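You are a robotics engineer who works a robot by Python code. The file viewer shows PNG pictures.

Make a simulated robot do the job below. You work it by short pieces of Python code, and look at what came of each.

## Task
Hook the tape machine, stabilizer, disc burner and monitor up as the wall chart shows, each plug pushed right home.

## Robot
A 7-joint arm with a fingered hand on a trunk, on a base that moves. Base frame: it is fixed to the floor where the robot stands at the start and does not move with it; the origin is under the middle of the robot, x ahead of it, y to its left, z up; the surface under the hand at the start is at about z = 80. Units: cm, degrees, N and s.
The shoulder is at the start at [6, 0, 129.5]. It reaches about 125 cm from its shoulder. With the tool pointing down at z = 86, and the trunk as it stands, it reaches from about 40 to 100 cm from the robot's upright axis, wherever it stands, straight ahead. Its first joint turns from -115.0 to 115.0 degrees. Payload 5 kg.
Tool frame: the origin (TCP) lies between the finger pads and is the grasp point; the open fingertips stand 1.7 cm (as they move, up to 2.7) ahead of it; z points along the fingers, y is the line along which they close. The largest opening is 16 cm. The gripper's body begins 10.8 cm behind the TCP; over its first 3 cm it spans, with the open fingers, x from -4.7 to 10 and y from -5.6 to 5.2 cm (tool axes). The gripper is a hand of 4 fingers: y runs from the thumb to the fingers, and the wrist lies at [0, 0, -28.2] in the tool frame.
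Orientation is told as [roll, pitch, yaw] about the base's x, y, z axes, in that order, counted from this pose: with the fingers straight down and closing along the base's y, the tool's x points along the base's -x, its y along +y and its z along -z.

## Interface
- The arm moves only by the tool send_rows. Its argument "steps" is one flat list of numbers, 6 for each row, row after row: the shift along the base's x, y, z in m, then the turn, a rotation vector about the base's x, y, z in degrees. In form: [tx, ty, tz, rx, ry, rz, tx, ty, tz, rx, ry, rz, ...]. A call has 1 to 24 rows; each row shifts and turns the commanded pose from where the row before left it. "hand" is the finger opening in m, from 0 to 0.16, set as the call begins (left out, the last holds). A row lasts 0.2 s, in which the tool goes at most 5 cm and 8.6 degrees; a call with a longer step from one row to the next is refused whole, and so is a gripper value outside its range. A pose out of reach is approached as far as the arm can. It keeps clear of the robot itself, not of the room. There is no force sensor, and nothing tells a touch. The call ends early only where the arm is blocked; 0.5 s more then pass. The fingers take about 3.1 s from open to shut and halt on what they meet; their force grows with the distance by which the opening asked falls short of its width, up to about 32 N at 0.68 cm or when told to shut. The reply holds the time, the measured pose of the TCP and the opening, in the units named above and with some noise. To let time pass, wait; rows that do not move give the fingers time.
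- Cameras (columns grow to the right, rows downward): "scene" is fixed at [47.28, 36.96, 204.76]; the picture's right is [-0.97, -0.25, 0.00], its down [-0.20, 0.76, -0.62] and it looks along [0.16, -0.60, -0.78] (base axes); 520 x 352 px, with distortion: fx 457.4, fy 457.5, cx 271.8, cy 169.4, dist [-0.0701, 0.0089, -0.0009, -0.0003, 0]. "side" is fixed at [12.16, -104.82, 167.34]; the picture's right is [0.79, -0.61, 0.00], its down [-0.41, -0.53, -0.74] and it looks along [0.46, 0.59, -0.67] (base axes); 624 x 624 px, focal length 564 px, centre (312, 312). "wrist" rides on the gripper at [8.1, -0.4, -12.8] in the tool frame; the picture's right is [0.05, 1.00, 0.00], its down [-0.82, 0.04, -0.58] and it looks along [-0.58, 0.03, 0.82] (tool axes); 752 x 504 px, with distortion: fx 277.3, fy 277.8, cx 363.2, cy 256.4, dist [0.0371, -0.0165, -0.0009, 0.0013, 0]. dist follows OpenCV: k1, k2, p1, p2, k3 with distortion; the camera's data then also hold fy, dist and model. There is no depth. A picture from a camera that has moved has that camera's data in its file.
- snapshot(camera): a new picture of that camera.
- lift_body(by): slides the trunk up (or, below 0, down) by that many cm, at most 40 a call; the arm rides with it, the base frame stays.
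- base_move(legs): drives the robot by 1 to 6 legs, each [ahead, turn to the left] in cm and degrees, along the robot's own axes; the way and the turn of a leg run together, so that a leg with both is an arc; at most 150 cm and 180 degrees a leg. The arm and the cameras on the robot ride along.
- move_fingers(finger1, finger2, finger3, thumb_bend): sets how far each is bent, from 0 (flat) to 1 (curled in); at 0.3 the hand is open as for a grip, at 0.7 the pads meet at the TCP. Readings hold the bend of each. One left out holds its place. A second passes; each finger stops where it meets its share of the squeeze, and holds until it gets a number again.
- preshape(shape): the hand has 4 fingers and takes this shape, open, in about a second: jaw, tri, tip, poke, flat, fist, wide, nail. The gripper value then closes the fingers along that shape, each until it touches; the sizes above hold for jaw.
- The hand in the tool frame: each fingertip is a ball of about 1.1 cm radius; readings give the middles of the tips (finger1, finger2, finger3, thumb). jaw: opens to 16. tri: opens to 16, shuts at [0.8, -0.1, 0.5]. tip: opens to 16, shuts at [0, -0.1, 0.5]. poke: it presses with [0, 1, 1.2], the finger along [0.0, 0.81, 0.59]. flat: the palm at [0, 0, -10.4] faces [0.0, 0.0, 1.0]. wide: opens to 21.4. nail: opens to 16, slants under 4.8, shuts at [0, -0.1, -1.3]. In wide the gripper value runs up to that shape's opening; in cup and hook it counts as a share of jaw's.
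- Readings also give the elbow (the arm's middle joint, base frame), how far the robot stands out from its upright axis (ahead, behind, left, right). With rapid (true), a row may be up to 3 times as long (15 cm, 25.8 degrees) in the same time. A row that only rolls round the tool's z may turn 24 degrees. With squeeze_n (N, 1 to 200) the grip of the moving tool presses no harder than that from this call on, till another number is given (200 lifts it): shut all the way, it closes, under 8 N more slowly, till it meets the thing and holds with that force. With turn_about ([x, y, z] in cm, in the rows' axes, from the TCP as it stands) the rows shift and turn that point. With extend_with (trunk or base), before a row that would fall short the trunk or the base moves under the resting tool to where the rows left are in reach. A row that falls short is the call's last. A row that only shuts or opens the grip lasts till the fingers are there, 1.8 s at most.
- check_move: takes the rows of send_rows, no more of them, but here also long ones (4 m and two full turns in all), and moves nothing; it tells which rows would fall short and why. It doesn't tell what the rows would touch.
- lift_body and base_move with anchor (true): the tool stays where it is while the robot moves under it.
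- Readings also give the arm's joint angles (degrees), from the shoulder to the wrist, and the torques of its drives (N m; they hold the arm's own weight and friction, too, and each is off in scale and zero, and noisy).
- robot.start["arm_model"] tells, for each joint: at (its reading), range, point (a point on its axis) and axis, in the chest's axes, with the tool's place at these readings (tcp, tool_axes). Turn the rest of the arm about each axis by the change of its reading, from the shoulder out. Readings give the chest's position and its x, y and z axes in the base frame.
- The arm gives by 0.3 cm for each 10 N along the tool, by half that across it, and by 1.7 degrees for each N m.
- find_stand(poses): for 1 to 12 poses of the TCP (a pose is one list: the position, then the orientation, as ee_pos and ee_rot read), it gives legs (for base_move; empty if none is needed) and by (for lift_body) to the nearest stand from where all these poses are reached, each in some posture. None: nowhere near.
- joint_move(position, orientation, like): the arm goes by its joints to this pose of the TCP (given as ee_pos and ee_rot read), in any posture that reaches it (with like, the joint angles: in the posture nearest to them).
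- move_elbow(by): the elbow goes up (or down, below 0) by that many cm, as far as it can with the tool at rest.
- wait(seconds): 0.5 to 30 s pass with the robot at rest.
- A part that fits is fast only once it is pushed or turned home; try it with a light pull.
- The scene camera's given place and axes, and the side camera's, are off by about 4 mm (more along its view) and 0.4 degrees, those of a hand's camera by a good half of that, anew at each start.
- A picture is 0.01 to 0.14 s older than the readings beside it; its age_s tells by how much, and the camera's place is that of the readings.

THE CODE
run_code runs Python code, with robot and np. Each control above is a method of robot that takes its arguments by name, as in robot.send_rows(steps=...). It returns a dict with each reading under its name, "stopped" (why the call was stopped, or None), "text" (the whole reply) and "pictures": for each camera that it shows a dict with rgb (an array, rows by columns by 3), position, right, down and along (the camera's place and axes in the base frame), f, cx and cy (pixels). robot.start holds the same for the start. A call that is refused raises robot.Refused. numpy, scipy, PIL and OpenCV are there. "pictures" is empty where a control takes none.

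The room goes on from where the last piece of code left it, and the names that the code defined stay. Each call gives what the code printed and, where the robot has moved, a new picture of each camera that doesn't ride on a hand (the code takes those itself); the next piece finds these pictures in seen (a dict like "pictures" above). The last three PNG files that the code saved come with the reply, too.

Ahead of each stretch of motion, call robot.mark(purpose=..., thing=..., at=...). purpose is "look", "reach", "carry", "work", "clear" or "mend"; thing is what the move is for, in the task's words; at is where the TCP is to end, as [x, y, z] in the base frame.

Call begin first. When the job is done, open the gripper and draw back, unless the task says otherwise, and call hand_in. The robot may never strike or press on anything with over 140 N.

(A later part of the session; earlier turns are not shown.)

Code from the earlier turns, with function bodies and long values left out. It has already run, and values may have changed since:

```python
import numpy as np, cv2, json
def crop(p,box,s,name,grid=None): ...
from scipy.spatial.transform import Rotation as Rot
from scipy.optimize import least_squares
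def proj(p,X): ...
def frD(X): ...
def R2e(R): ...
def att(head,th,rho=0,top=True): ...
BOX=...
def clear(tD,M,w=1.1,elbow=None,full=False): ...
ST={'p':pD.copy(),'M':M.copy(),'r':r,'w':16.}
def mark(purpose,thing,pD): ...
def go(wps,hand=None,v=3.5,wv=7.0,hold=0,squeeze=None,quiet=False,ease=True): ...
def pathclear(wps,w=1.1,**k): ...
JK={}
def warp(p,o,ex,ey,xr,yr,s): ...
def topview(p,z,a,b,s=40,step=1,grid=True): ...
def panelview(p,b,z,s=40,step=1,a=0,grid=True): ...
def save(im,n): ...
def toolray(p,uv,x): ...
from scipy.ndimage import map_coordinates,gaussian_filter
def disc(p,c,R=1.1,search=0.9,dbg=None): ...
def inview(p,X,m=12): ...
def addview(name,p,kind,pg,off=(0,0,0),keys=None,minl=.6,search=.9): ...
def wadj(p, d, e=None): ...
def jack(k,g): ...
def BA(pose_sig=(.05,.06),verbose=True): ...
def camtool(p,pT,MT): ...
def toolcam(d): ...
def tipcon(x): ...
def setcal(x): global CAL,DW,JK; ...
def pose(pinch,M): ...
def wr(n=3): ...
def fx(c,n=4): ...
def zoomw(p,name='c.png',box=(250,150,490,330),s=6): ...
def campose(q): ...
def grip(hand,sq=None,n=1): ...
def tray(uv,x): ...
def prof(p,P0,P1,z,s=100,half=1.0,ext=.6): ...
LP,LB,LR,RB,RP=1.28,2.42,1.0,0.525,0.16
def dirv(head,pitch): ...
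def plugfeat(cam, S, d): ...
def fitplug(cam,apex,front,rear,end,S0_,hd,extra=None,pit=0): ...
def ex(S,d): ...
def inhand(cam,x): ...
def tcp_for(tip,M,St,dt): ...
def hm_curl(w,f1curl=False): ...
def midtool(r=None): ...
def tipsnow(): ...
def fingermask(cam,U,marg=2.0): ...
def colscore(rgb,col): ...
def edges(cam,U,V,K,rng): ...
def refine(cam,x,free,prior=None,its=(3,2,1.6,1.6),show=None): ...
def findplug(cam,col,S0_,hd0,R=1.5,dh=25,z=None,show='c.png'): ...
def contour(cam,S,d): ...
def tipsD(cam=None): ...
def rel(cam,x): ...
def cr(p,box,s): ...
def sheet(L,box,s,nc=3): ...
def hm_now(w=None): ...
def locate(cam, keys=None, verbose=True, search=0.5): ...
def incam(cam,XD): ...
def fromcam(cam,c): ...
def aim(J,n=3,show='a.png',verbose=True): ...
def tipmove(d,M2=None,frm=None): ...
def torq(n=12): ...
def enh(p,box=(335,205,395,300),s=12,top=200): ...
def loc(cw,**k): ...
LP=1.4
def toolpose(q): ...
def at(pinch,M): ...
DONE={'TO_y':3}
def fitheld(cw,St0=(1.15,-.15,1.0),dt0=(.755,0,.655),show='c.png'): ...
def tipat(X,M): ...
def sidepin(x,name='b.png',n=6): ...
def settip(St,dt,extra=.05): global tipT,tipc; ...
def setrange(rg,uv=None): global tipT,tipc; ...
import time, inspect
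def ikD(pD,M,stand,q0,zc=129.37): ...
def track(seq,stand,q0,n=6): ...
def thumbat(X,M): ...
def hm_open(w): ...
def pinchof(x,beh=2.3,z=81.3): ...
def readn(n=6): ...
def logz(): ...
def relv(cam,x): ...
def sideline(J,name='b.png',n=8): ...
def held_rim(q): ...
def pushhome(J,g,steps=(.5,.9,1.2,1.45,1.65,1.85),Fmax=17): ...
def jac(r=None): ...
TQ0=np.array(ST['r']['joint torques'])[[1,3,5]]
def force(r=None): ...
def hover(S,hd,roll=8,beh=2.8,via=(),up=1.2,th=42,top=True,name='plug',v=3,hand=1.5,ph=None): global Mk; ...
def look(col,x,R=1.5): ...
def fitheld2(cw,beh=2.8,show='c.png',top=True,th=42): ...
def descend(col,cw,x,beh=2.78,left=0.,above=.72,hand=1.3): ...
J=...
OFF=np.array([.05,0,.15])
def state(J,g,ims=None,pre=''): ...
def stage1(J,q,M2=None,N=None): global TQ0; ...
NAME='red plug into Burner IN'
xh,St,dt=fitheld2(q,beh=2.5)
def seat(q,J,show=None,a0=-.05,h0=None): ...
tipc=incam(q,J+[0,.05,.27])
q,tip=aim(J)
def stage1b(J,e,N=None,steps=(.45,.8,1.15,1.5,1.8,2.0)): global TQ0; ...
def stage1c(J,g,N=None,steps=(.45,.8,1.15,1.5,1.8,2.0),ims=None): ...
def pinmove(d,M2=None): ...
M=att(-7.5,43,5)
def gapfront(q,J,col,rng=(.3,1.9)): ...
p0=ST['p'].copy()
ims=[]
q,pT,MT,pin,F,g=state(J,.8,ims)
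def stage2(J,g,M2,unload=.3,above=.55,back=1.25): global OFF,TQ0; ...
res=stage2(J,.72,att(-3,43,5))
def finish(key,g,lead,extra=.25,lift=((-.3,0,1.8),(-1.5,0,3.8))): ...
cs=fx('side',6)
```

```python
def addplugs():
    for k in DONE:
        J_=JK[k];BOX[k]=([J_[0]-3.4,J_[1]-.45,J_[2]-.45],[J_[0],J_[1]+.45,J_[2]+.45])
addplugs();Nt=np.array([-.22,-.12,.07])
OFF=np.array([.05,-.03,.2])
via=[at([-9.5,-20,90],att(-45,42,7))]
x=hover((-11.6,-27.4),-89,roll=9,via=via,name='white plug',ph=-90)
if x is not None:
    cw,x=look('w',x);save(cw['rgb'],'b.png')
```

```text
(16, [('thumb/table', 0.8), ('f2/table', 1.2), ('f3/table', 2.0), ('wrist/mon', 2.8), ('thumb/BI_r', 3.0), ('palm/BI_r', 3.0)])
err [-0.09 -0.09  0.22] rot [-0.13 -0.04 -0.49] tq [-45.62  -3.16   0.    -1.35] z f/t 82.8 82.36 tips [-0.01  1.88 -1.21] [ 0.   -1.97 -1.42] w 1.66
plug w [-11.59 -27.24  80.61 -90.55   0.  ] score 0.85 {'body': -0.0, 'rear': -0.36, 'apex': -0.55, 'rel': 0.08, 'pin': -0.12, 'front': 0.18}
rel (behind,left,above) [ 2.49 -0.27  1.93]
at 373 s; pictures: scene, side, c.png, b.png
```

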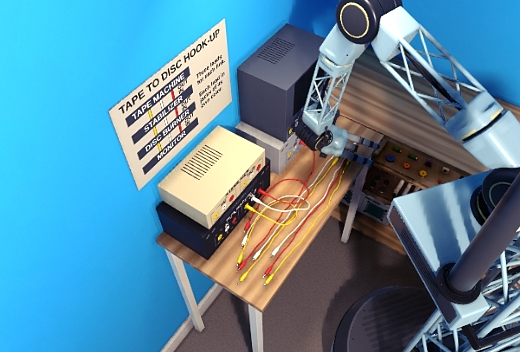

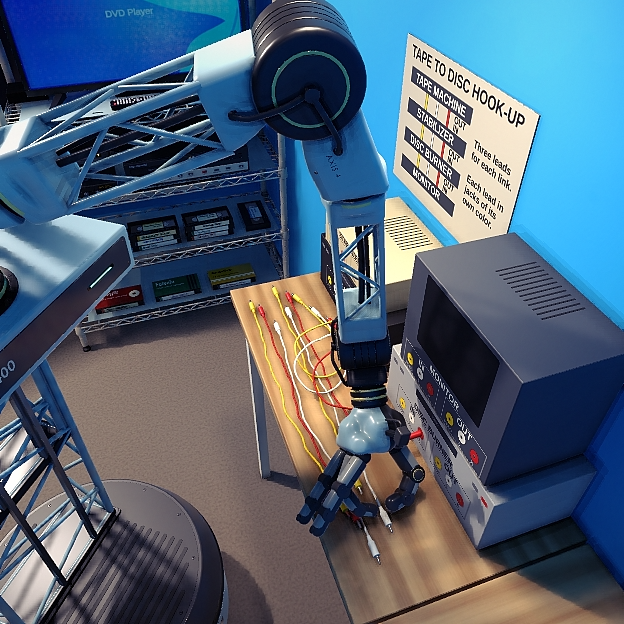

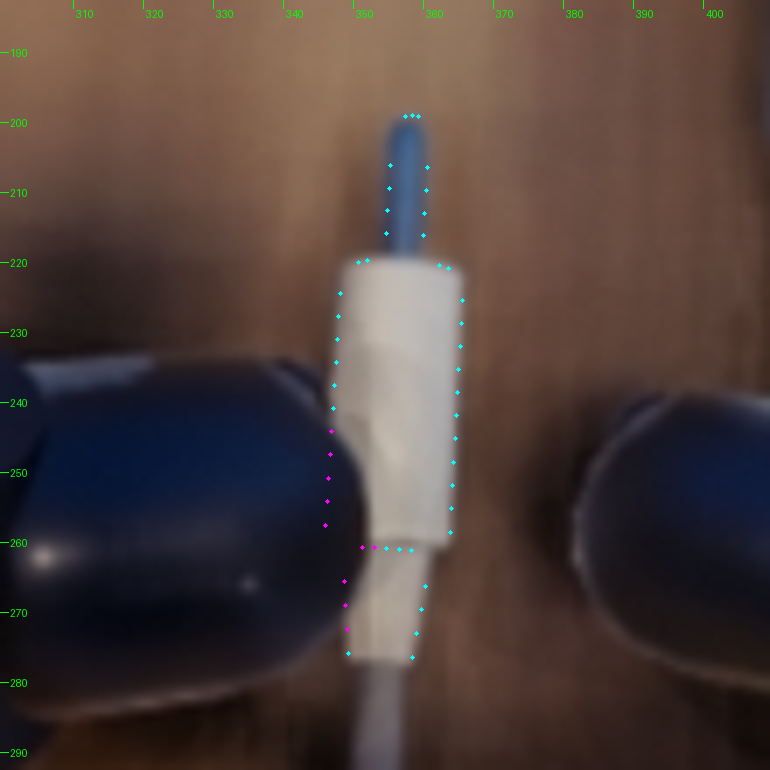

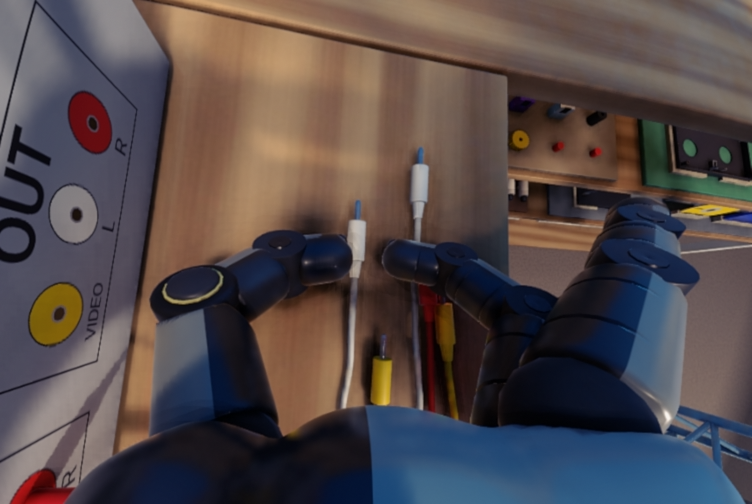

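```python
def flat():
    for i in range(2):
        ST['r']=robot.move_fingers(finger1=0.0,finger3=0.0)
        b=ST['r']['bend']
        if max(b[0],b[2])<.07: break
    print('bend',b)
def pickup(col,cw,x,J,name,beh=2.72,left=0.,lift=(0,.3,2.6),top=True,th=42,BX=BX,amax=1.1):
    global xh,St,dt
    cw,x=descend(col,cw,x,beh=beh+.05,left=left);ims=[enh(cw,BX,5,200)]
    b_,l_,a_=relv(cw,x);M=ST['M']
    if not(abs(b_-beh)<.22 and abs(l_)<.4 and a_<amax): save(np.hstack(ims),'a.png');print('CHECK');return False
    grip(0,12);ims.append(enh(wr(),BX,5,200))
    mark('carry',name,J+[-3,0,0])
    p0=ST['p'].copy();go([(p0+[0,0,1.1],M)],v=.8,quiet=True)
    go([(p0+lift,M)],v=.7,squeeze=26,hold=1,quiet=True);flat()
    cw=wr(4);ims.append(enh(cw,BX,5,200));save(np.hstack(ims),'a.png')
    xh,St,dt=fitheld2(cw,beh=beh+.1,top=top,th=th);settip(St,dt,0);print('sep',ST['r']['fingertips'][1][1]-ST['r']['fingertips'][3][1]);return True
J=JK['BI_w'];NAME='white plug into Burner IN'
ok=pickup('w',cw,x,J,'white plug to Burner IN')
```

```text
err [ 0.05 -0.14  0.46] rot [-0.1  -0.19 -0.45] tq [-42.78  -1.77   0.16  -0.42] z f/t 81.74 81.42 tips [-0.03  1.65 -1.16] [-0.01 -1.75 -1.41] w 1.21
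plug w [-11.68 -27.22  80.61 -90.33   0.  ] score 0.93 {'body': -0.09, 'rear': -0.75, 'apex': -0.7, 'rel': 0.19, 'pin': -0.03, 'front': 0.02}
rel (behind,left,above) [2.91 0.19 0.95]
t 375.9 tcp [-11.59 -25.17  80.47] err [ 0.08 -0.04  0.27] rot err [-0.12 -0.12 -0.42] w 0.23 stop None
  q [-24.5, 65.5, 4.9, 108.0, 93.8, -47.3, 67.6] tq [-0.31, -44.47, 2.08, -4.25, -0.06, -0.85, -0.09] 
  tips [[2.95, 11.01, -0.43], [-0.04, 1.19, -1.12], [-2.99, 11.37, -0.64], [-0.04, -1.54, -1.43]] bend [0.14, 0.74, 0.12, 0.86]
bend [0.03, 0.74, 0.03, 0.6]
held [-11.89 -26.92  82.42 -93.   -10.52] {'body': 0.66, 'rear': -1.34, 'apex': 0.01, 'pin': 0.41, 'front': -0.37} 
  St [1.07 0.11 1.78] nail behind 2.15 theta_eq 53.0 yaw 1.8
tip range 17.32 [[370.04 193.64]]
sep 2.51
at 379 s; pictures: scene, side, a.png, c.png
```

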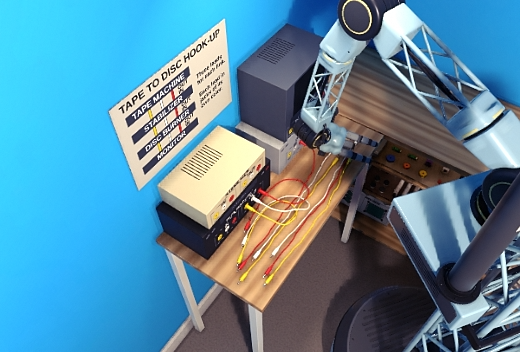

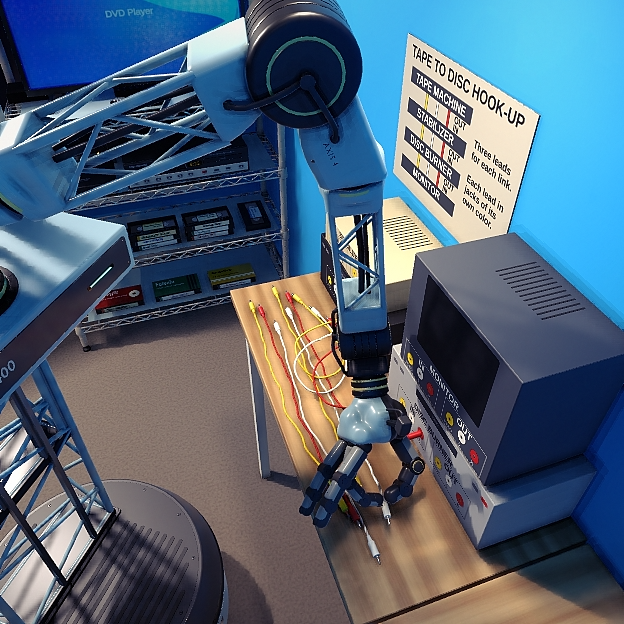

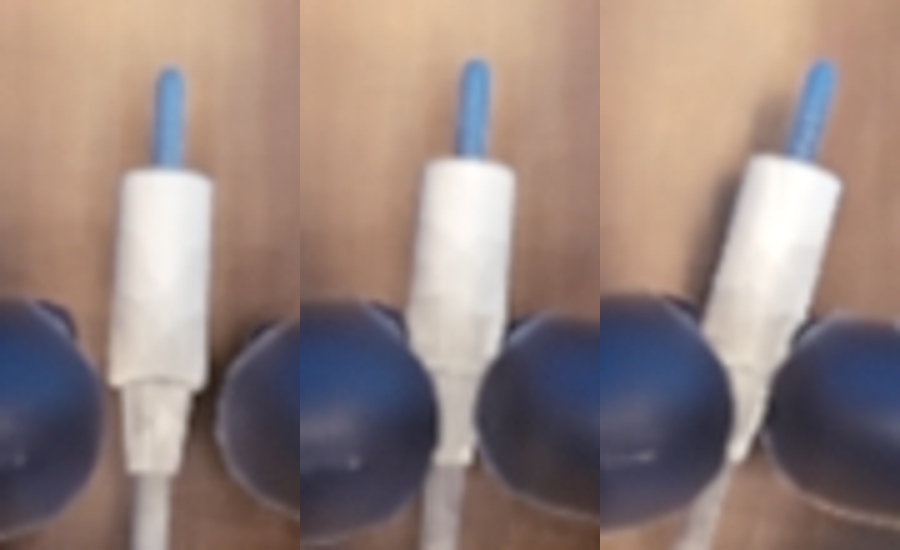

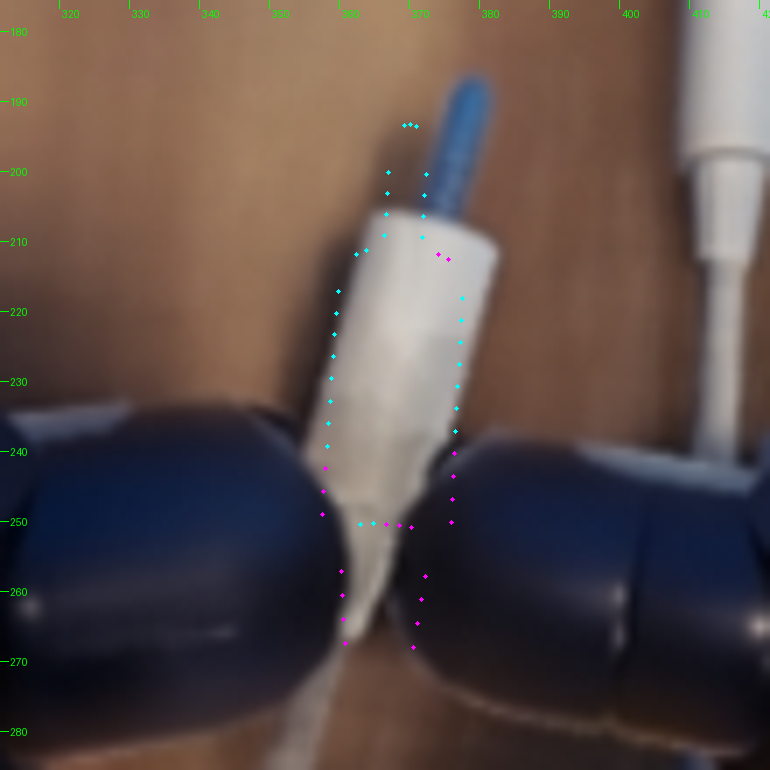

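```python
mark('mend','white plug',ST['p']+[0,-.3,-2.4])
M=ST['M'];go([(ST['p']+[0,-.3,-2.4],M)],v=.9,quiet=True);logz()
grip(1.3,200)
cw=wr();x=findplug(cw,'w',x[:2]+[-.2,0],-95);print(relv(cw,x))
def pickup(col,cw,x,J,name,beh=2.5,left=0.,lift=(0,.3,2.6),top=True,th=42,BX=BX,amax=1.1,above=.72):
    global xh,St,dt
    cw,x=descend(col,cw,x,beh=beh,left=left,above=above);ims=[enh(cw,BX,5,200)]
    b_,l_,a_=relv(cw,x);M=ST['M']
    if not(abs(b_-beh)<.22 and abs(l_)<.4 and a_<amax): save(np.hstack(ims),'a.png');print('CHECK');return False
    grip(0,12);ims.append(enh(wr(),BX,5,200))
    mark('carry',name,J+[-3,0,0])
    p0=ST['p'].copy();go([(p0+[0,0,1.1],M)],v=.8,quiet=True)
    go([(p0+lift,M)],v=.7,squeeze=26,hold=1,quiet=True);flat()
    cw=wr(4);ims.append(enh(cw,BX,5,200));save(np.hstack(ims),'a.png')
    xh,St,dt=fitheld2(cw,beh=beh+.1,top=top,th=th);settip(St,dt,0);print('sep',ST['r']['fingertips'][1][1]-ST['r']['fingertips'][3][1]);return True
if abs(x[3]+92)<12: ok=pickup('w',cw,x,J,'white plug to Burner IN',beh=2.45)
```

```text
err [ 0.01 -0.18  0.23] rot [-0.12 -0.12 -0.32] tq [-44.89  -3.43  -0.1   -0.8 ] z f/t 81.72 81.28 tips [ 0.07  1.14 -1.19] [-0.07 -1.47 -1.26] w 12.95
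t 382.1 tcp [-11.66 -25.27  80.6 ] err [ 0.01 -0.14  0.2 ] rot err [-0.01 -0.18 -0.35] w 1.45 stop None
  q [-24.8, 65.2, 4.4, 108.1, 94.1, -46.9, 67.4] tq [-0.47, -44.93, 2.16, -3.68, -0.08, -0.99, -0.16] 
  tips [[3.02, 12.51, -1.54], [0.01, 1.66, -1.15], [-2.95, 12.48, -1.53], [-0.03, -2.14, -1.52]] bend [0.01, 0.72, 0.02, 0.56]
plug w [-11.83 -27.25  80.61 -98.17   0.  ] score 0.91 {'body': -0.23, 'rear': -0.81, 'apex': -1.03, 'rel': -0.04, 'pin': -0.11, 'front': -0.11}
(np.float64(3.109442846999726), np.float64(0.20657655908496497), np.float64(0.7900868461692454))
err [0.32 0.19 0.41] rot [-0.08 -0.34 -0.32] tq [-41.9   -1.78   0.28  -0.9 ] z f/t 81.84 81.42 tips [ 0.01  1.66 -1.15] [-0.03 -2.02 -1.37] w 1.39
plug w [-11.9  -27.41  80.61 -98.7    0.  ] score 0.92 {'body': -0.06, 'rear': -0.56, 'apex': -0.73, 'rel': 0.15, 'pin': -0.26, 'front': 0.07}
rel (behind,left,above) [2.69 0.1  0.97]
CHECK
at 383 s; pictures: scene, side, c.png, a.png
```

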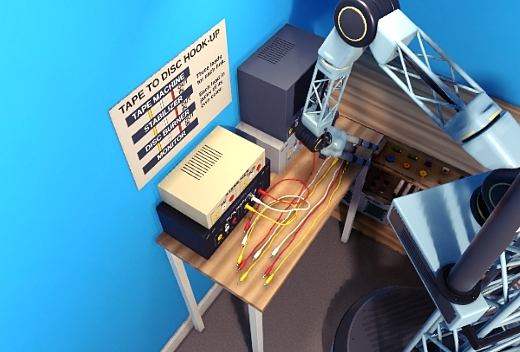

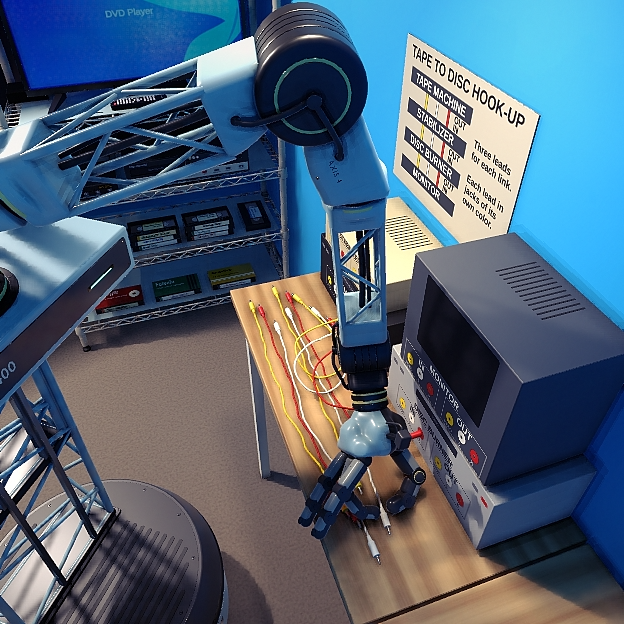

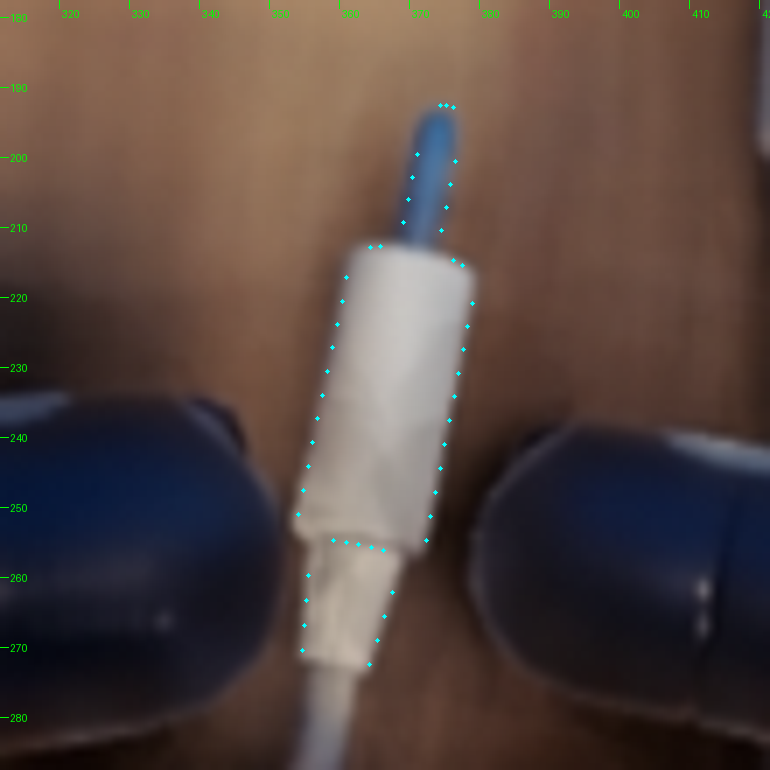

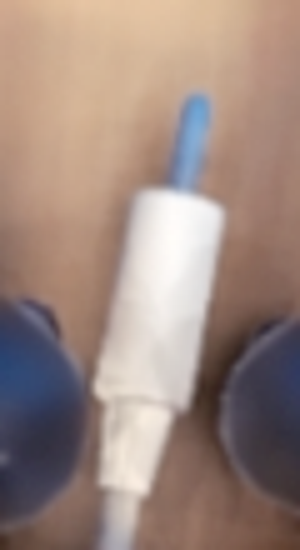

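```python
M=att(-92,42,9);print(clear(*pinmove([0,0,0],M),1.3,full=True))
go([pinmove([-.1,-.05,.35],M)],v=.4,wv=3,quiet=True)
cw,x=look('w',x,R=.8)
ok=pickup('w',cw,x,J,'white plug to Burner IN',beh=2.4)
```

```text
[('thumb/table', -0.3), ('f2/table', 0.1), ('f3/table', 1.0), ('wrist/mon', 1.9), ('palm/BI_r', 1.9), ('thumb/BI_r', 3.0), ('thumb/burn', 3.1), ('neck/mon', 3.7)]
plug w [-11.92 -27.38  80.61 -98.51   0.  ] score 0.90 {'body': 0.05, 'rear': -0.73, 'apex': -0.69, 'rel': 0.05, 'pin': -0.22, 'front': 0.09}
rel (behind,left,above) [ 2.49 -0.13  0.97]
err [0.1  0.04 0.37] rot [-0.13 -0.04 -0.19] tq [-45.21  -3.38  -0.05  -1.01] z f/t 81.91 81.47 tips [ 0.01  1.66 -1.15] [-0.01 -1.92 -1.33] w 1.28
plug w [-11.94 -27.26  80.61 -98.39   0.  ] score 0.93 {'body': 0.04, 'rear': -0.29, 'apex': -0.75, 'rel': 0.07, 'pin': -0.12, 'front': 0.03}
rel (behind,left,above) [2.35 0.01 0.94]
t 385.8 tcp [-11.89 -25.86  80.76] err [0.08 0.05 0.33] rot err [-0.14  0.04 -0.15] w 0.16 stop None
  q [-23.9, 65.4, 4.8, 107.0, 96.7, -47.7, 66.3] tq [0.14, -46.22, 1.9, -3.96, -0.17, -1.29, -0.04] 
  tips [[2.91, 11.05, -0.34], [0.02, 1.1, -1.12], [-3.02, 11.28, -0.54], [-0.05, -1.57, -1.41]] bend [0.14, 0.74, 0.13, 0.6]
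bend [0.04, 0.74, 0.03, 0.85]
held [-12.   -27.32  82.96 -96.2   -1.32] {'body': 0.36, 'rear': 0.51, 'apex': -0.08, 'rel': 0.42, 'pin': 0.05, 'front': 0.12} 
  St [1.08 0.04 1.31] nail behind 1.80 theta_eq 44.1 yaw 3.7
tip range 16.69 [[370.02 194.95]]
sep 2.6100000000000003
at 389 s; pictures: scene, side, a.png, c.png
```

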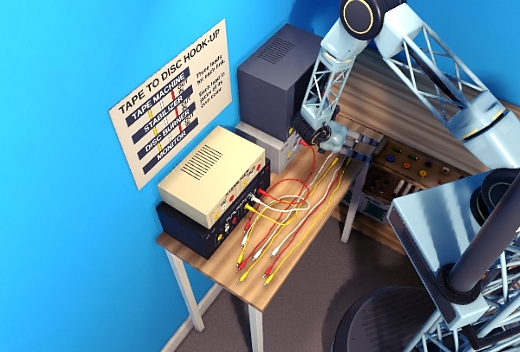

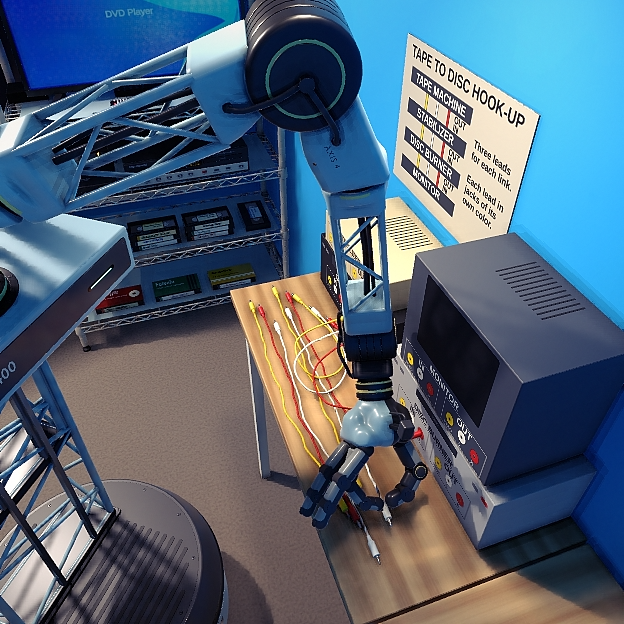

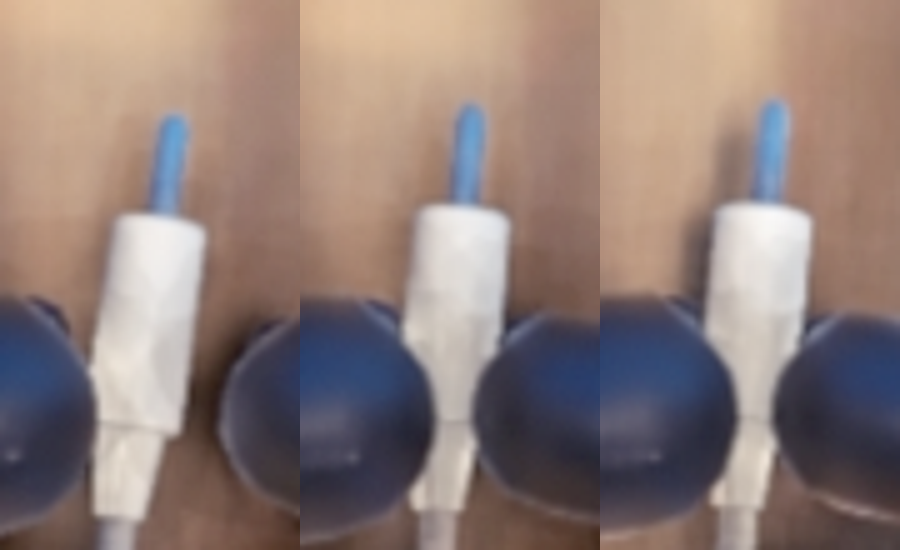

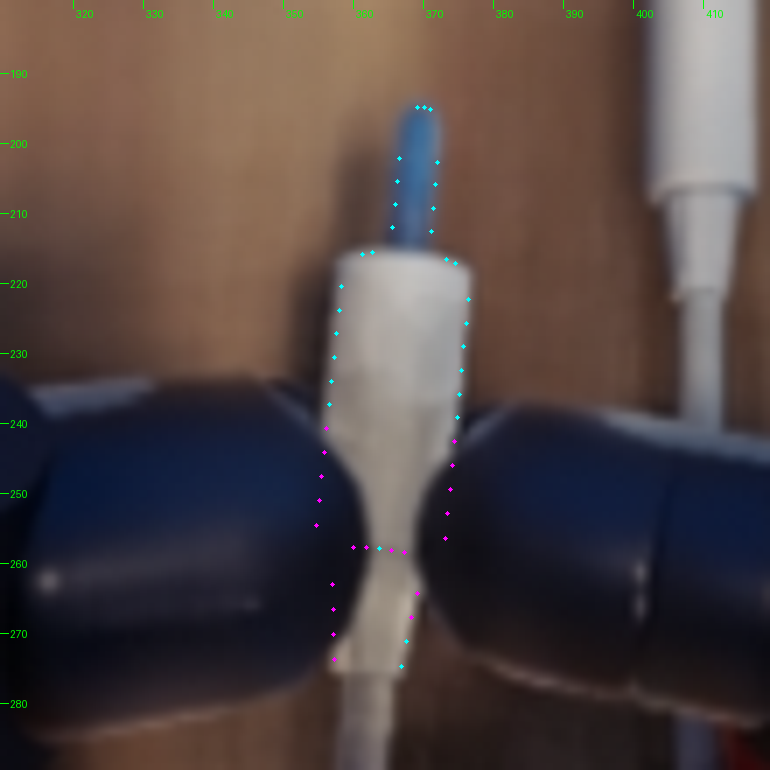

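```python
def carry(J,via,Mi,v=2.5,top=True,th=42,beh=2.5):
    global q,tip,xh,St,dt
    wp=list(via)+[tipat(J+[-1.6,0,.7],Mi),tipat(J+[-.55,0,0],Mi)]
    pc=pathclear(wp,w=.3);print(pc)
    if pc[1][0][1]<.1: print('NOT MOVED');return False
    go(wp,v=v,wv=6,quiet=True);logz()
    q=loc(wr(4));tip=fromcam(q,tipc);print('to hole',J-tip)
    im=np.array(crop(q,(330,170,400,290),8,'a.png',10))
    for P,c in ((J,(0,255,0)),(tip,(0,255,255))):
        u=proj(q,frD(P))[0];cv2.circle(im,tuple(np.round((u-(330,170)+.5)*8).astype(int)),3,c,-1)
    pT,MT=toolpose(q);S=pT+MT@St;d=MT@dt
    U,V,K=contour(q,S,d)
    for u in U: cv2.circle(im,tuple(np.round((u-(330,170)+.5)*8).astype(int)),1,(255,0,255),-1)
    save(im,'a.png');sidepred(S,d,J);return True
def sidepred(S,d,J,name='b.png',cam='side',n=12):
    cd=fx(cam,n);u=proj(cd,frD(J+[-1.5,0,0]))[0].astype(int);im=np.array(crop(cd,(u[0]-16,u[1]-12,u[0]+16,u[1]+12),20,name,5))
    for P,c in [(J,(0,255,0))]+[(S+d*s,(0,255,255)) for s in (LP,0,-1.2,-LB)]:
        v=proj(cd,frD(P))[0];cv2.circle(im,tuple(np.round((v-(u-[16,12])+.5)*20).astype(int)),3,c,-1)
    print('side px per cm z',proj(cd,frD(J+[0,0,1]))[0]-proj(cd,frD(J))[0]);save(im,name)
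OFF=np.array([0,-.03,.08])
carry(J,[at([-11,-22,87.5],att(-70,42,9)),at([-8.5,-14,88.8],att(-20,42,10))],att(-1.5,43,10))
```

```text
(16, [('f2/BI_r', 1.2), ('f1/burn', 1.5), ('wrist/mon', 2.8), ('thumb/table', 3.1), ('thumb/burn', 3.2), ('f2/burn', 3.2)])
err [0.13 0.08 0.24] rot [ 0.22  0.32 -0.55] tq [-41.76  -0.57   0.01  -1.47] z f/t 86.06 85.71 tips [ 0.02  1.1  -1.12] [-0.03 -1.51 -1.29] w 12.7
locate ['BI_y', 'BI_w', 'BI_r', 'BO_y', 'BO_w'] shift [ 0.04  0.09 -0.03] rot [ 0.01 -0.01  0.13] rms px 0.04
to hole [ 0.54 -0.06 -0.06]
side px per cm z [ 0.65 -3.43]
at 393 s; pictures: scene, side, a.png, b.png
```

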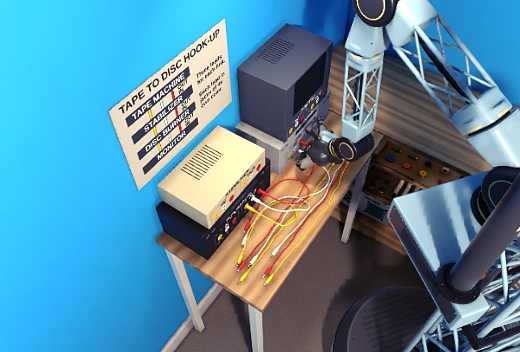

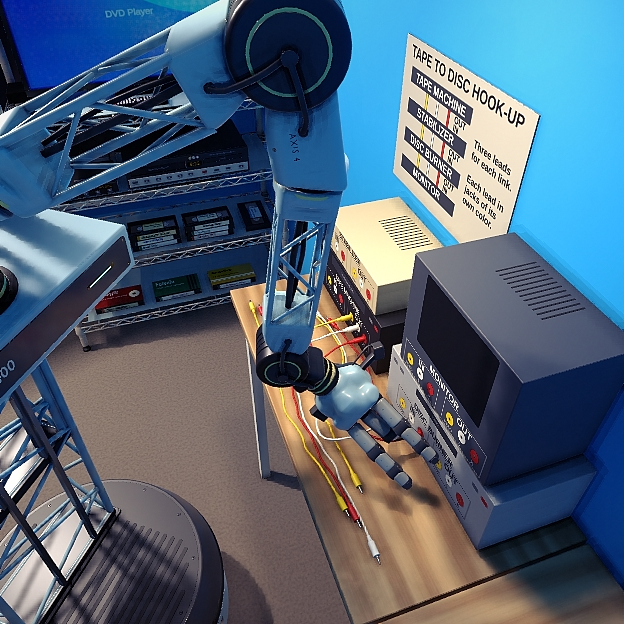

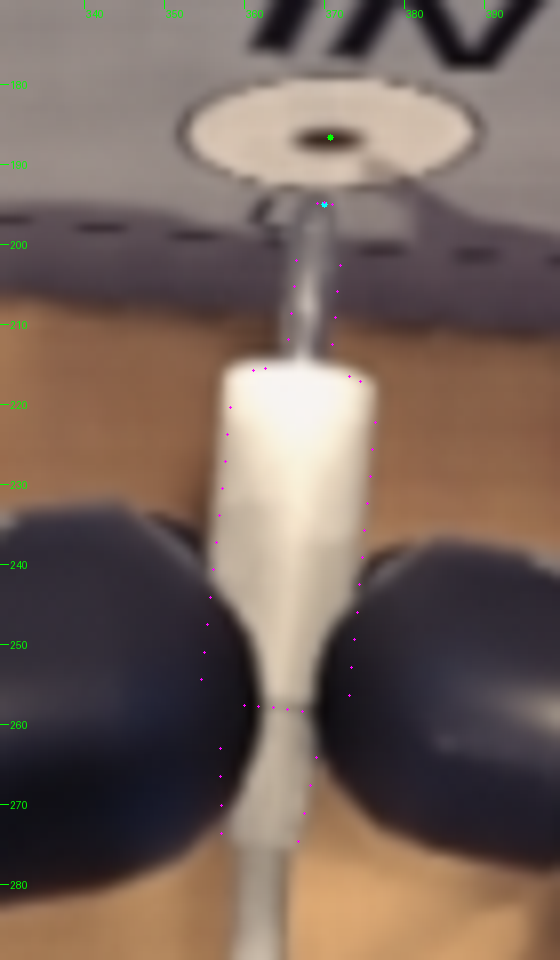

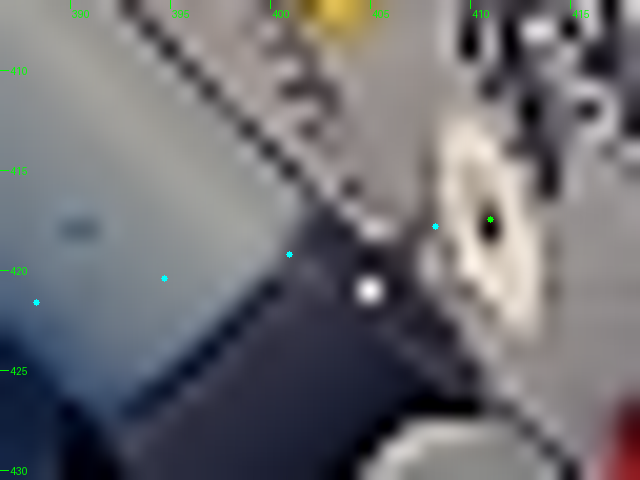

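```python
def hroll(M,top=True):
    # heading, tilt, roll of an attitude
    f=lambda v:Rot.from_matrix(att(*v,top)@M.T).as_rotvec()
    return least_squares(f,[0,40 if top else 20,0]).x
def sparehead(pina,h0,free=False):
    return h0 if free else min(h0,np.degrees(np.arcsin((-1.62-pina-2.25)/12.5)))
def insert1(J,e,free=False,goal=.78,N=None):
    global TQ0
    N=Nt if N is None else N;ims=[];M=ST['M'];h0,th,ro=hroll(M);e=np.array(e,float)
    mark('work',NAME,ST['p']+e+[1.4,0,0])
    if e[0]>.35:
        go([(ST['p']+e+[-.22,0,0],M)],v=.25,quiet=True)
        q=loc(wr(),verbose=False);e=J-fromcam(q,tipc);print('to hole',e);ims.append(enh(q,(335,165,395,280),4,220))
    TQ0=np.array(ST['r']['joint torques'])[[1,3,5]];p0=ST['p']+e
    go([(p0+[-min(.1,e[0]*.5),0,0],M),(p0+[.28,0,0],M)],v=.2,quiet=True)
    q,pT,MT,pin,F,g=state(J,1.15,ims,'start')
    if g>1.32 and F[1:].mean()<1.8:
        go([(ST['p']+[.17,0,0],M)],v=.2,quiet=True);q,pT,MT,pin,F,g=state(J,1.15,ims,'start2')
    if g>1.32: save(np.hstack(ims),'a.png');print('NOT IN');return g,False
    return push1(J,g,pT,MT,pin,free,goal,N,ims)
def push1(J,g,pT,MT,pin,free=False,goal=.78,N=None,ims=None):
    N=Nt if N is None else N;ims=[] if ims is None else ims;h0,th,ro=hroll(ST['M']);beh0=J[0]-g-pin[0]
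    for i in range(7):
        n=pT+MT@N;c=J-n;c[0]=0;big=np.abs(c).max()>.13
        c=np.where(np.abs(c)>.05,c,0);c[0]=.06 if (big and i<2) else .3
        M=att(sparehead(pin[0]+c[0]+.1,h0,free),th,ro)
        go([(ST['p']+ST['M']@N+c-M@N,M)],v=.2,wv=1.5,quiet=True)
        q,pT,MT,pin,F,g=state(J,g-.1,ims,str(c));beh=J[0]-g-pin[0];print('    behind %.2f'%beh)
        if g<goal or beh<1.6 or F[1:].mean()>15: break
    save(np.vstack([np.hstack((ims+[ims[0]*0]*5)[k:k+5]) for k in range(0,len(ims),5)]),'a.png');return g,g<goal+.05
setrange(np.linalg.norm(tipc),(369.4,194.8))
g,ok=insert1(J,J-fromcam(q,tipc));print(g,ok)
```

```text
to hole [0.28 0.06 0.01]
locate: too few [('BI_r', array([426.15, 202.78]))]
start [1.9 2.3 2. ] pinch [-3.45  0.54  1.11] sep 2.61  seat gap 0.93  side 0.07  head -4.3 {'front': 0.37, 'rear': 0.1}
[ 0.06 -0.25 -0.06] [1.  1.8 2.9] pinch [-3.59  0.39  1.03] sep 2.61  seat gap 1.08  side 0.05  head -1.0 {'front': 0.29, 'rear': 0.08}
    behind 2.51
[ 0.3 -0.1  0. ] [5.5 5.3 4.9] pinch [-3.45  0.19  1.02] sep 2.61  seat gap 0.99  side -0.05  head 1.9 {'front': 0.29, 'rear': 0.14}
    behind 2.46
[0.3  0.09 0.  ] [2.4 4.7 3.3] pinch [-3.02  0.29  0.99] sep 2.61  seat gap 0.66  side 0.00  head 2.2 {'front': -0.15, 'rear': 0.0}
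    behind 2.36
0.6570402894503464 True
at 398 s; pictures: scene, side, a.png
```

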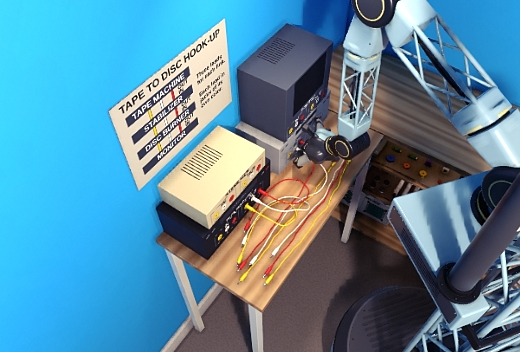

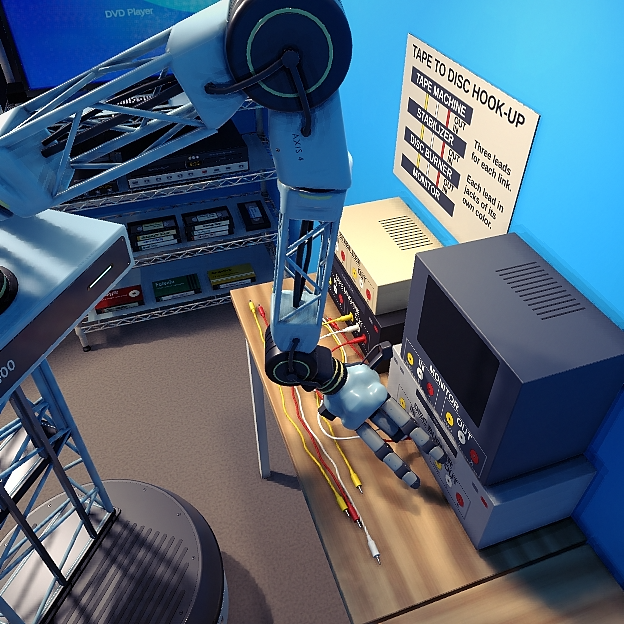

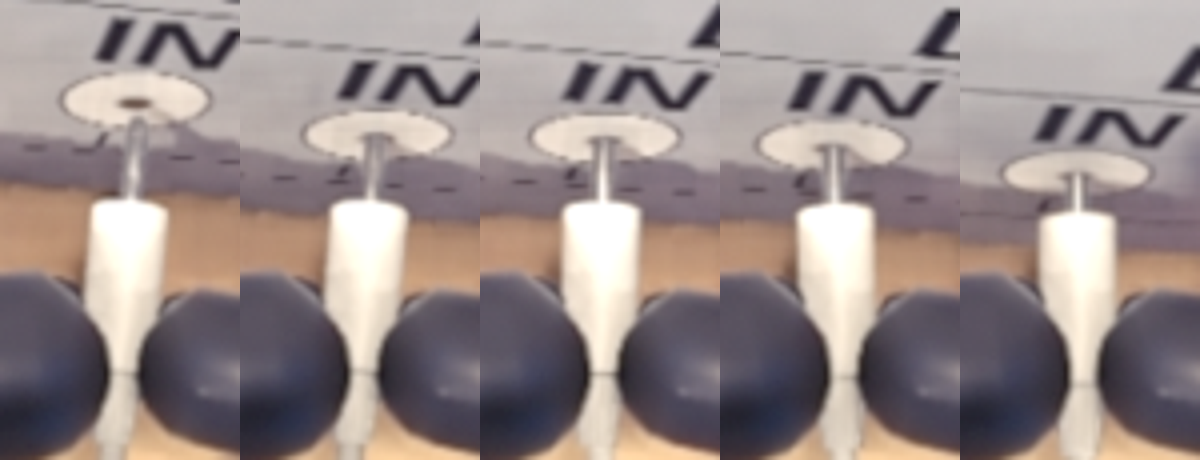

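```python
_src=inspect.getsource(locate).replace("r['inl']<.75 or abs(r['rad']-1.1)>.09 or r['sc']<20","r['inl']<inl or abs(r['rad']-1.1)>.09 or r['sc']<scm").replace("search=.5):","search=.5,inl=.75,scm=20,nmin=2):").replace("if len(obs)<2:\n        print('locate: too few',obs);return cam,None","if len(obs)<nmin:\n        if inl>.6: return locate(cam,keys,verbose,search,.55,10,1)\n        print('locate: too few',obs);return cam,None")
exec(_src)
def stage2(J,g,M2,unload=.25,above=.55,back=1.25):
    global TQ0,OFF
    M=ST['M'];go([(ST['p']+[-unload,0,0],M)],v=.3,quiet=True)
    ST['r']=robot.send_rows(steps=[0.]*6,hand=.0115,squeeze_n=200);ST['w']=1.15
    q=loc(wr(),verbose=False);pT,MT=toolpose(q);OFF=pT-ST['p'];print('OFF',OFF)
    P2=np.array([J[0]-g-LB-back,J[1]+.12+.017*hroll(M2)[2],J[2]+above]);pin=pT+MT@midtool()
    go([at([P2[0]+.3,P2[1],pin[2]-.1],M2),at(P2,M2)],v=.6,wv=3,quiet=True)
    q=loc(wr(),verbose=False);pT,MT=toolpose(q);pin=pT+MT@midtool();g=seat(q,J,a0=-g,show='c.png');P2[0]=J[0]-g-LB-back;e=P2-pin;print('pinch err',e)
    if np.abs(e).max()>.6: print('CHECK');return g,False,0
    if np.abs(e).max()>.2: go([(ST['p']+e,M2)],v=.3,quiet=True)
    TQ0=np.array(ST['r']['joint torques'])[[1,3,5]]
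    ST['r']=robot.send_rows(steps=[0.]*12,hand=0.,squeeze_n=25);ST['w']=0
    ST['r']=robot.move_fingers(finger1=0.0,finger3=0.0);print(ST['r']['bend'])
    mark('work',NAME,ST['p']+[g+.6,0,0])
    ims=[];p0=ST['p'].copy();da=0;last=9
    for i in range(7):
        da+=max(.2,min(g*.8+.3,.8)) if i<2 else max(.2,min(g,.3))
        go([(p0+[da,0,0],M2)],v=.25,quiet=True)
        q,pT,MT,pin,F,g=state(J,g-.25,ims,'%.2f'%da);Fm=F[1:].mean()
        if Fm>23 or g<.11 or J[0]-g-pin[0]<2.8: break
        last=g
    save(np.hstack(ims),'b.png');return g,g<.11,Fm
res=stage2(J,g,att(-3,43,11));print(res)
if res[1]: print(finish('BI_w',res[0],5))
```

```text
OFF [ 0.04 -0.06  0.15]
seat gap 0.69  side 0.01  head -0.0 {'front': 0.43, 'rear': 0.0}
pinch err [ 0.    0.12 -0.13]
[0.0, 0.74, 0.01, 0.85]
0.80 [12.6 12.8 11.1] pinch [-4.09  0.31  0.63] sep 2.37  seat gap 0.30  side 0.02  head -1.0 {'front': 0.47, 'rear': 0.1}
1.34 [14.8 19.9 16.2] pinch [-3.83  0.36  0.59] sep 2.37  seat gap 0.06  side 0.03  head -2.0 {'front': 0.17, 'rear': 0.03}
(np.float64(0.06458728735952624), np.True_, np.float64(18.049999999999997))
last [24.9 26.7 21.4] pinch [-3.82  0.35  0.6 ] sep 2.37  seat gap 0.06  side 0.03  head -1.8 {'front': 0.27, 'rear': 0.04}
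pull [-0.3  0.3  0.1] pinch [-3.85  0.33  0.65] sep 2.33  seat gap 0.05  side 0.02  head -1.8 {'front': 0.21, 'rear': 0.07}
t 408.5 tcp [ -3.13 -11.75  84.48] err [0.23 0.09 0.28] rot err [0.21 0.05 0.21] w 1.63 stop None
  q [-22.1, 59.8, 2.8, 127.6, 2.1, -51.4, 71.1] tq [-0.65, -41.3, 1.77, -0.77, 0.07, -1.43, -0.04] 
  tips [[2.94, 12.32, -1.46], [0.0, 1.88, -1.08], [-2.93, 12.57, -1.46], [0.0, -2.05, -1.37]] bend [0.02, 0.71, 0.01, 0.57]
seat gap 0.03  side 0.03  head -1.2 {'front': -0.16, 'rear': -0.04}
True
at 410 s; pictures: scene, side, c.png, b.png, a.png
```

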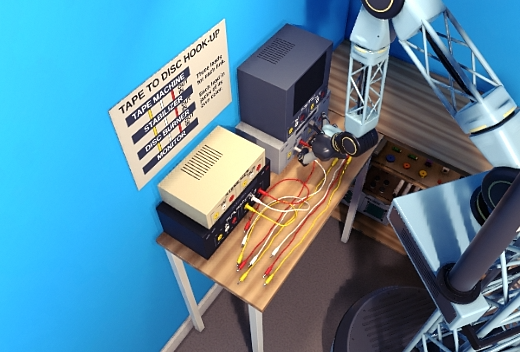

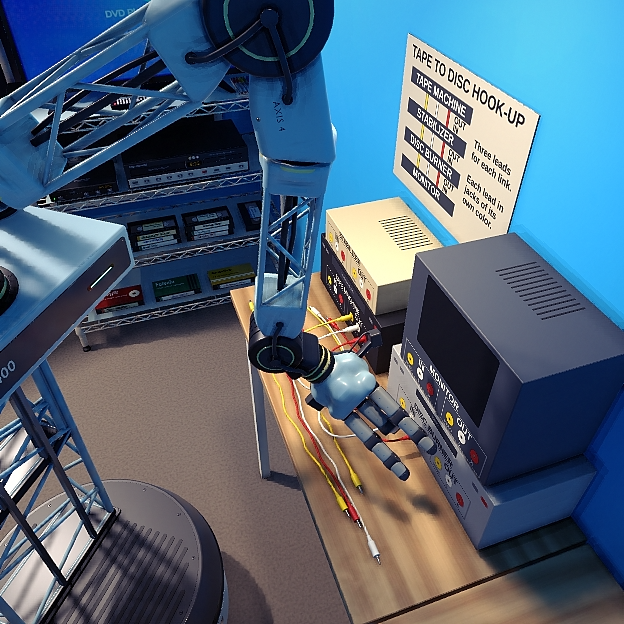

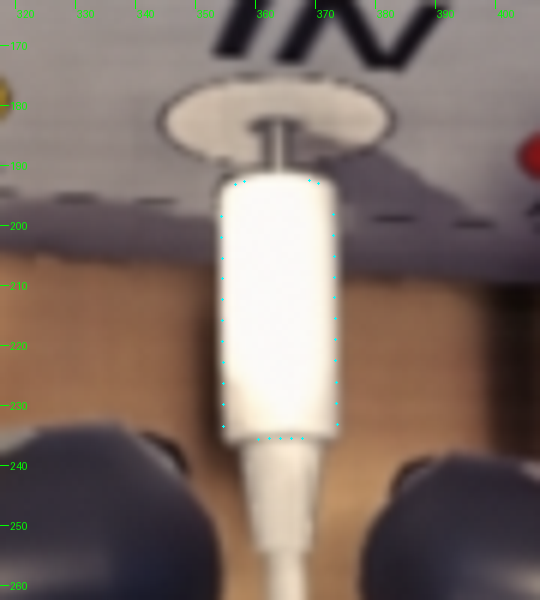

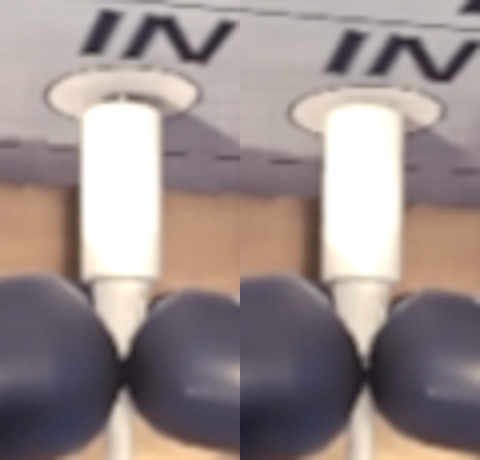

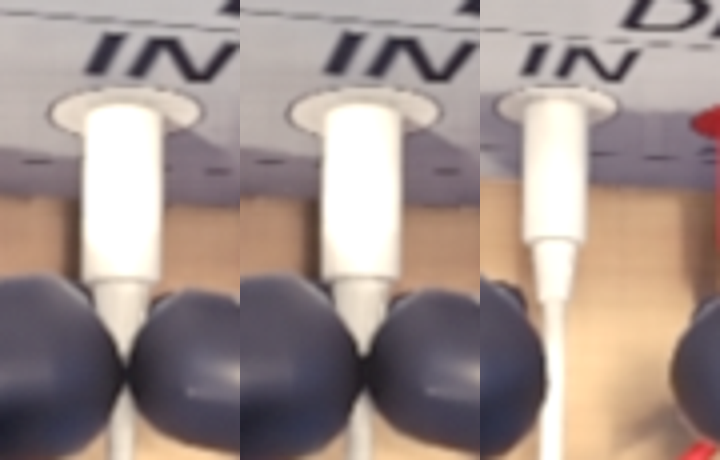

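```python
addplugs()
cw=wr();save(cw['rgb'],'c.png')
cs=fx('side',6);save(topview(cs,80.4,(-24,2),(-40,10),s=20,step=2),'b.png')
cc=fx('scene',8);save(topview(cc,80.4,(-24,2),(-38,42),s=13,step=2),'a.png')
```

```text
at 410 s; pictures: c.png, b.png, a.png
```

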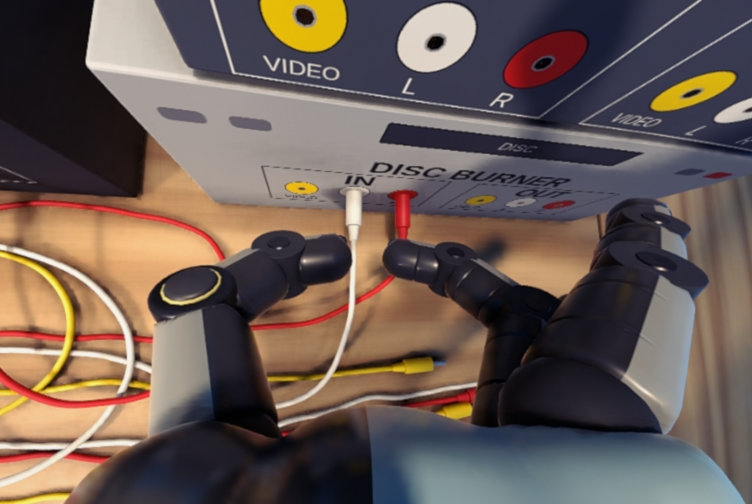

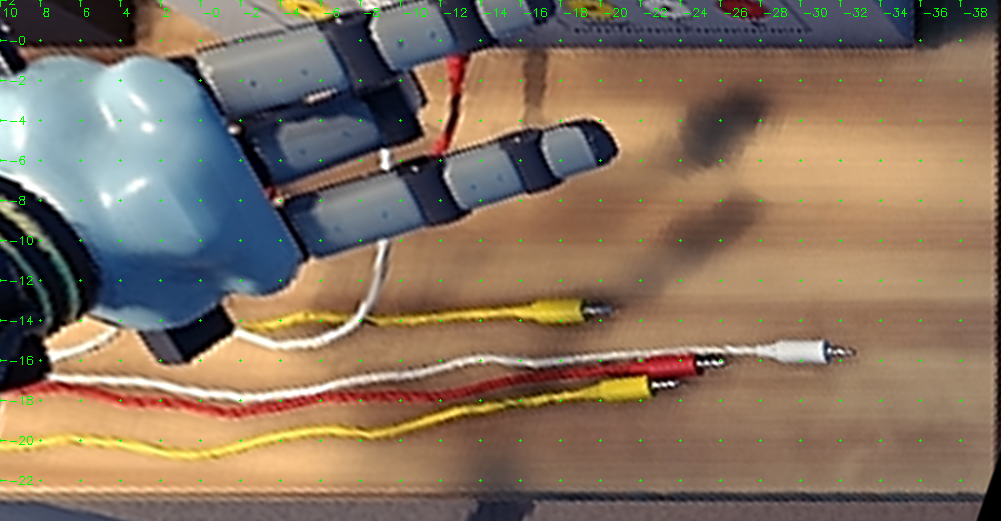

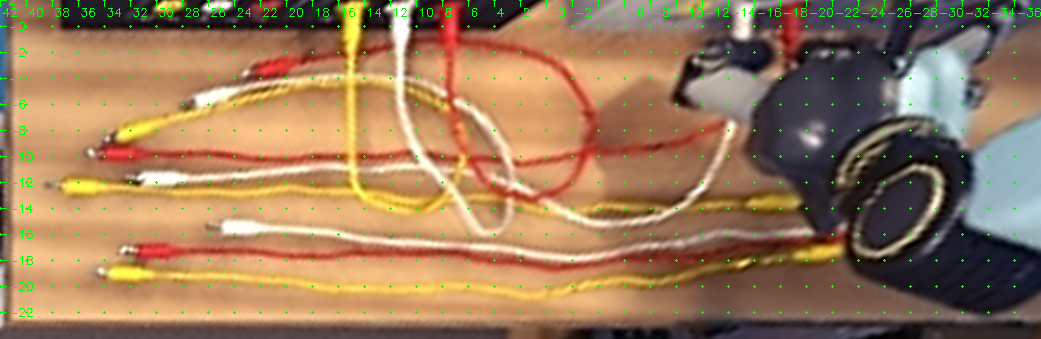

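```python
OFF=np.array([.0,-.05,.22])
via=[at([-11,-15,90.5],att(-45,42,7))]
x=hover((-13.5,-19.3),-86,roll=4.5,via=via,name='yellow plug',ph=-89,beh=2.45)
if x is not None:
    cw,x=look('y',x);save(cw['rgb'],'b.png')
```

```text
(15, [('thumb/table', 0.8), ('f2/table', 1.0), ('thumb/BI_w', 2.3), ('f3/table', 2.4), ('thumb/BI_r', 2.5), ('f2/BI_w', 3.9)])
err [ 0.08 -0.09  0.17] rot [ 0.05 -0.03 -0.2 ] tq [-44.44  -1.75   0.1   -1.24] z f/t 82.6 82.43 tips [ 0.03  1.88 -1.2 ] [-0.01 -1.94 -1.41] w 1.65
plug y [-13.55 -19.15  80.61 -89.26   0.  ] score 0.90 {'body': 0.15, 'rear': -0.32, 'apex': -0.43, 'rel': -0.01, 'pin': -0.25, 'front': 0.19}
rel (behind,left,above) [ 2.32 -0.01  1.81]
at 414 s; pictures: scene, side, c.png, b.png
```

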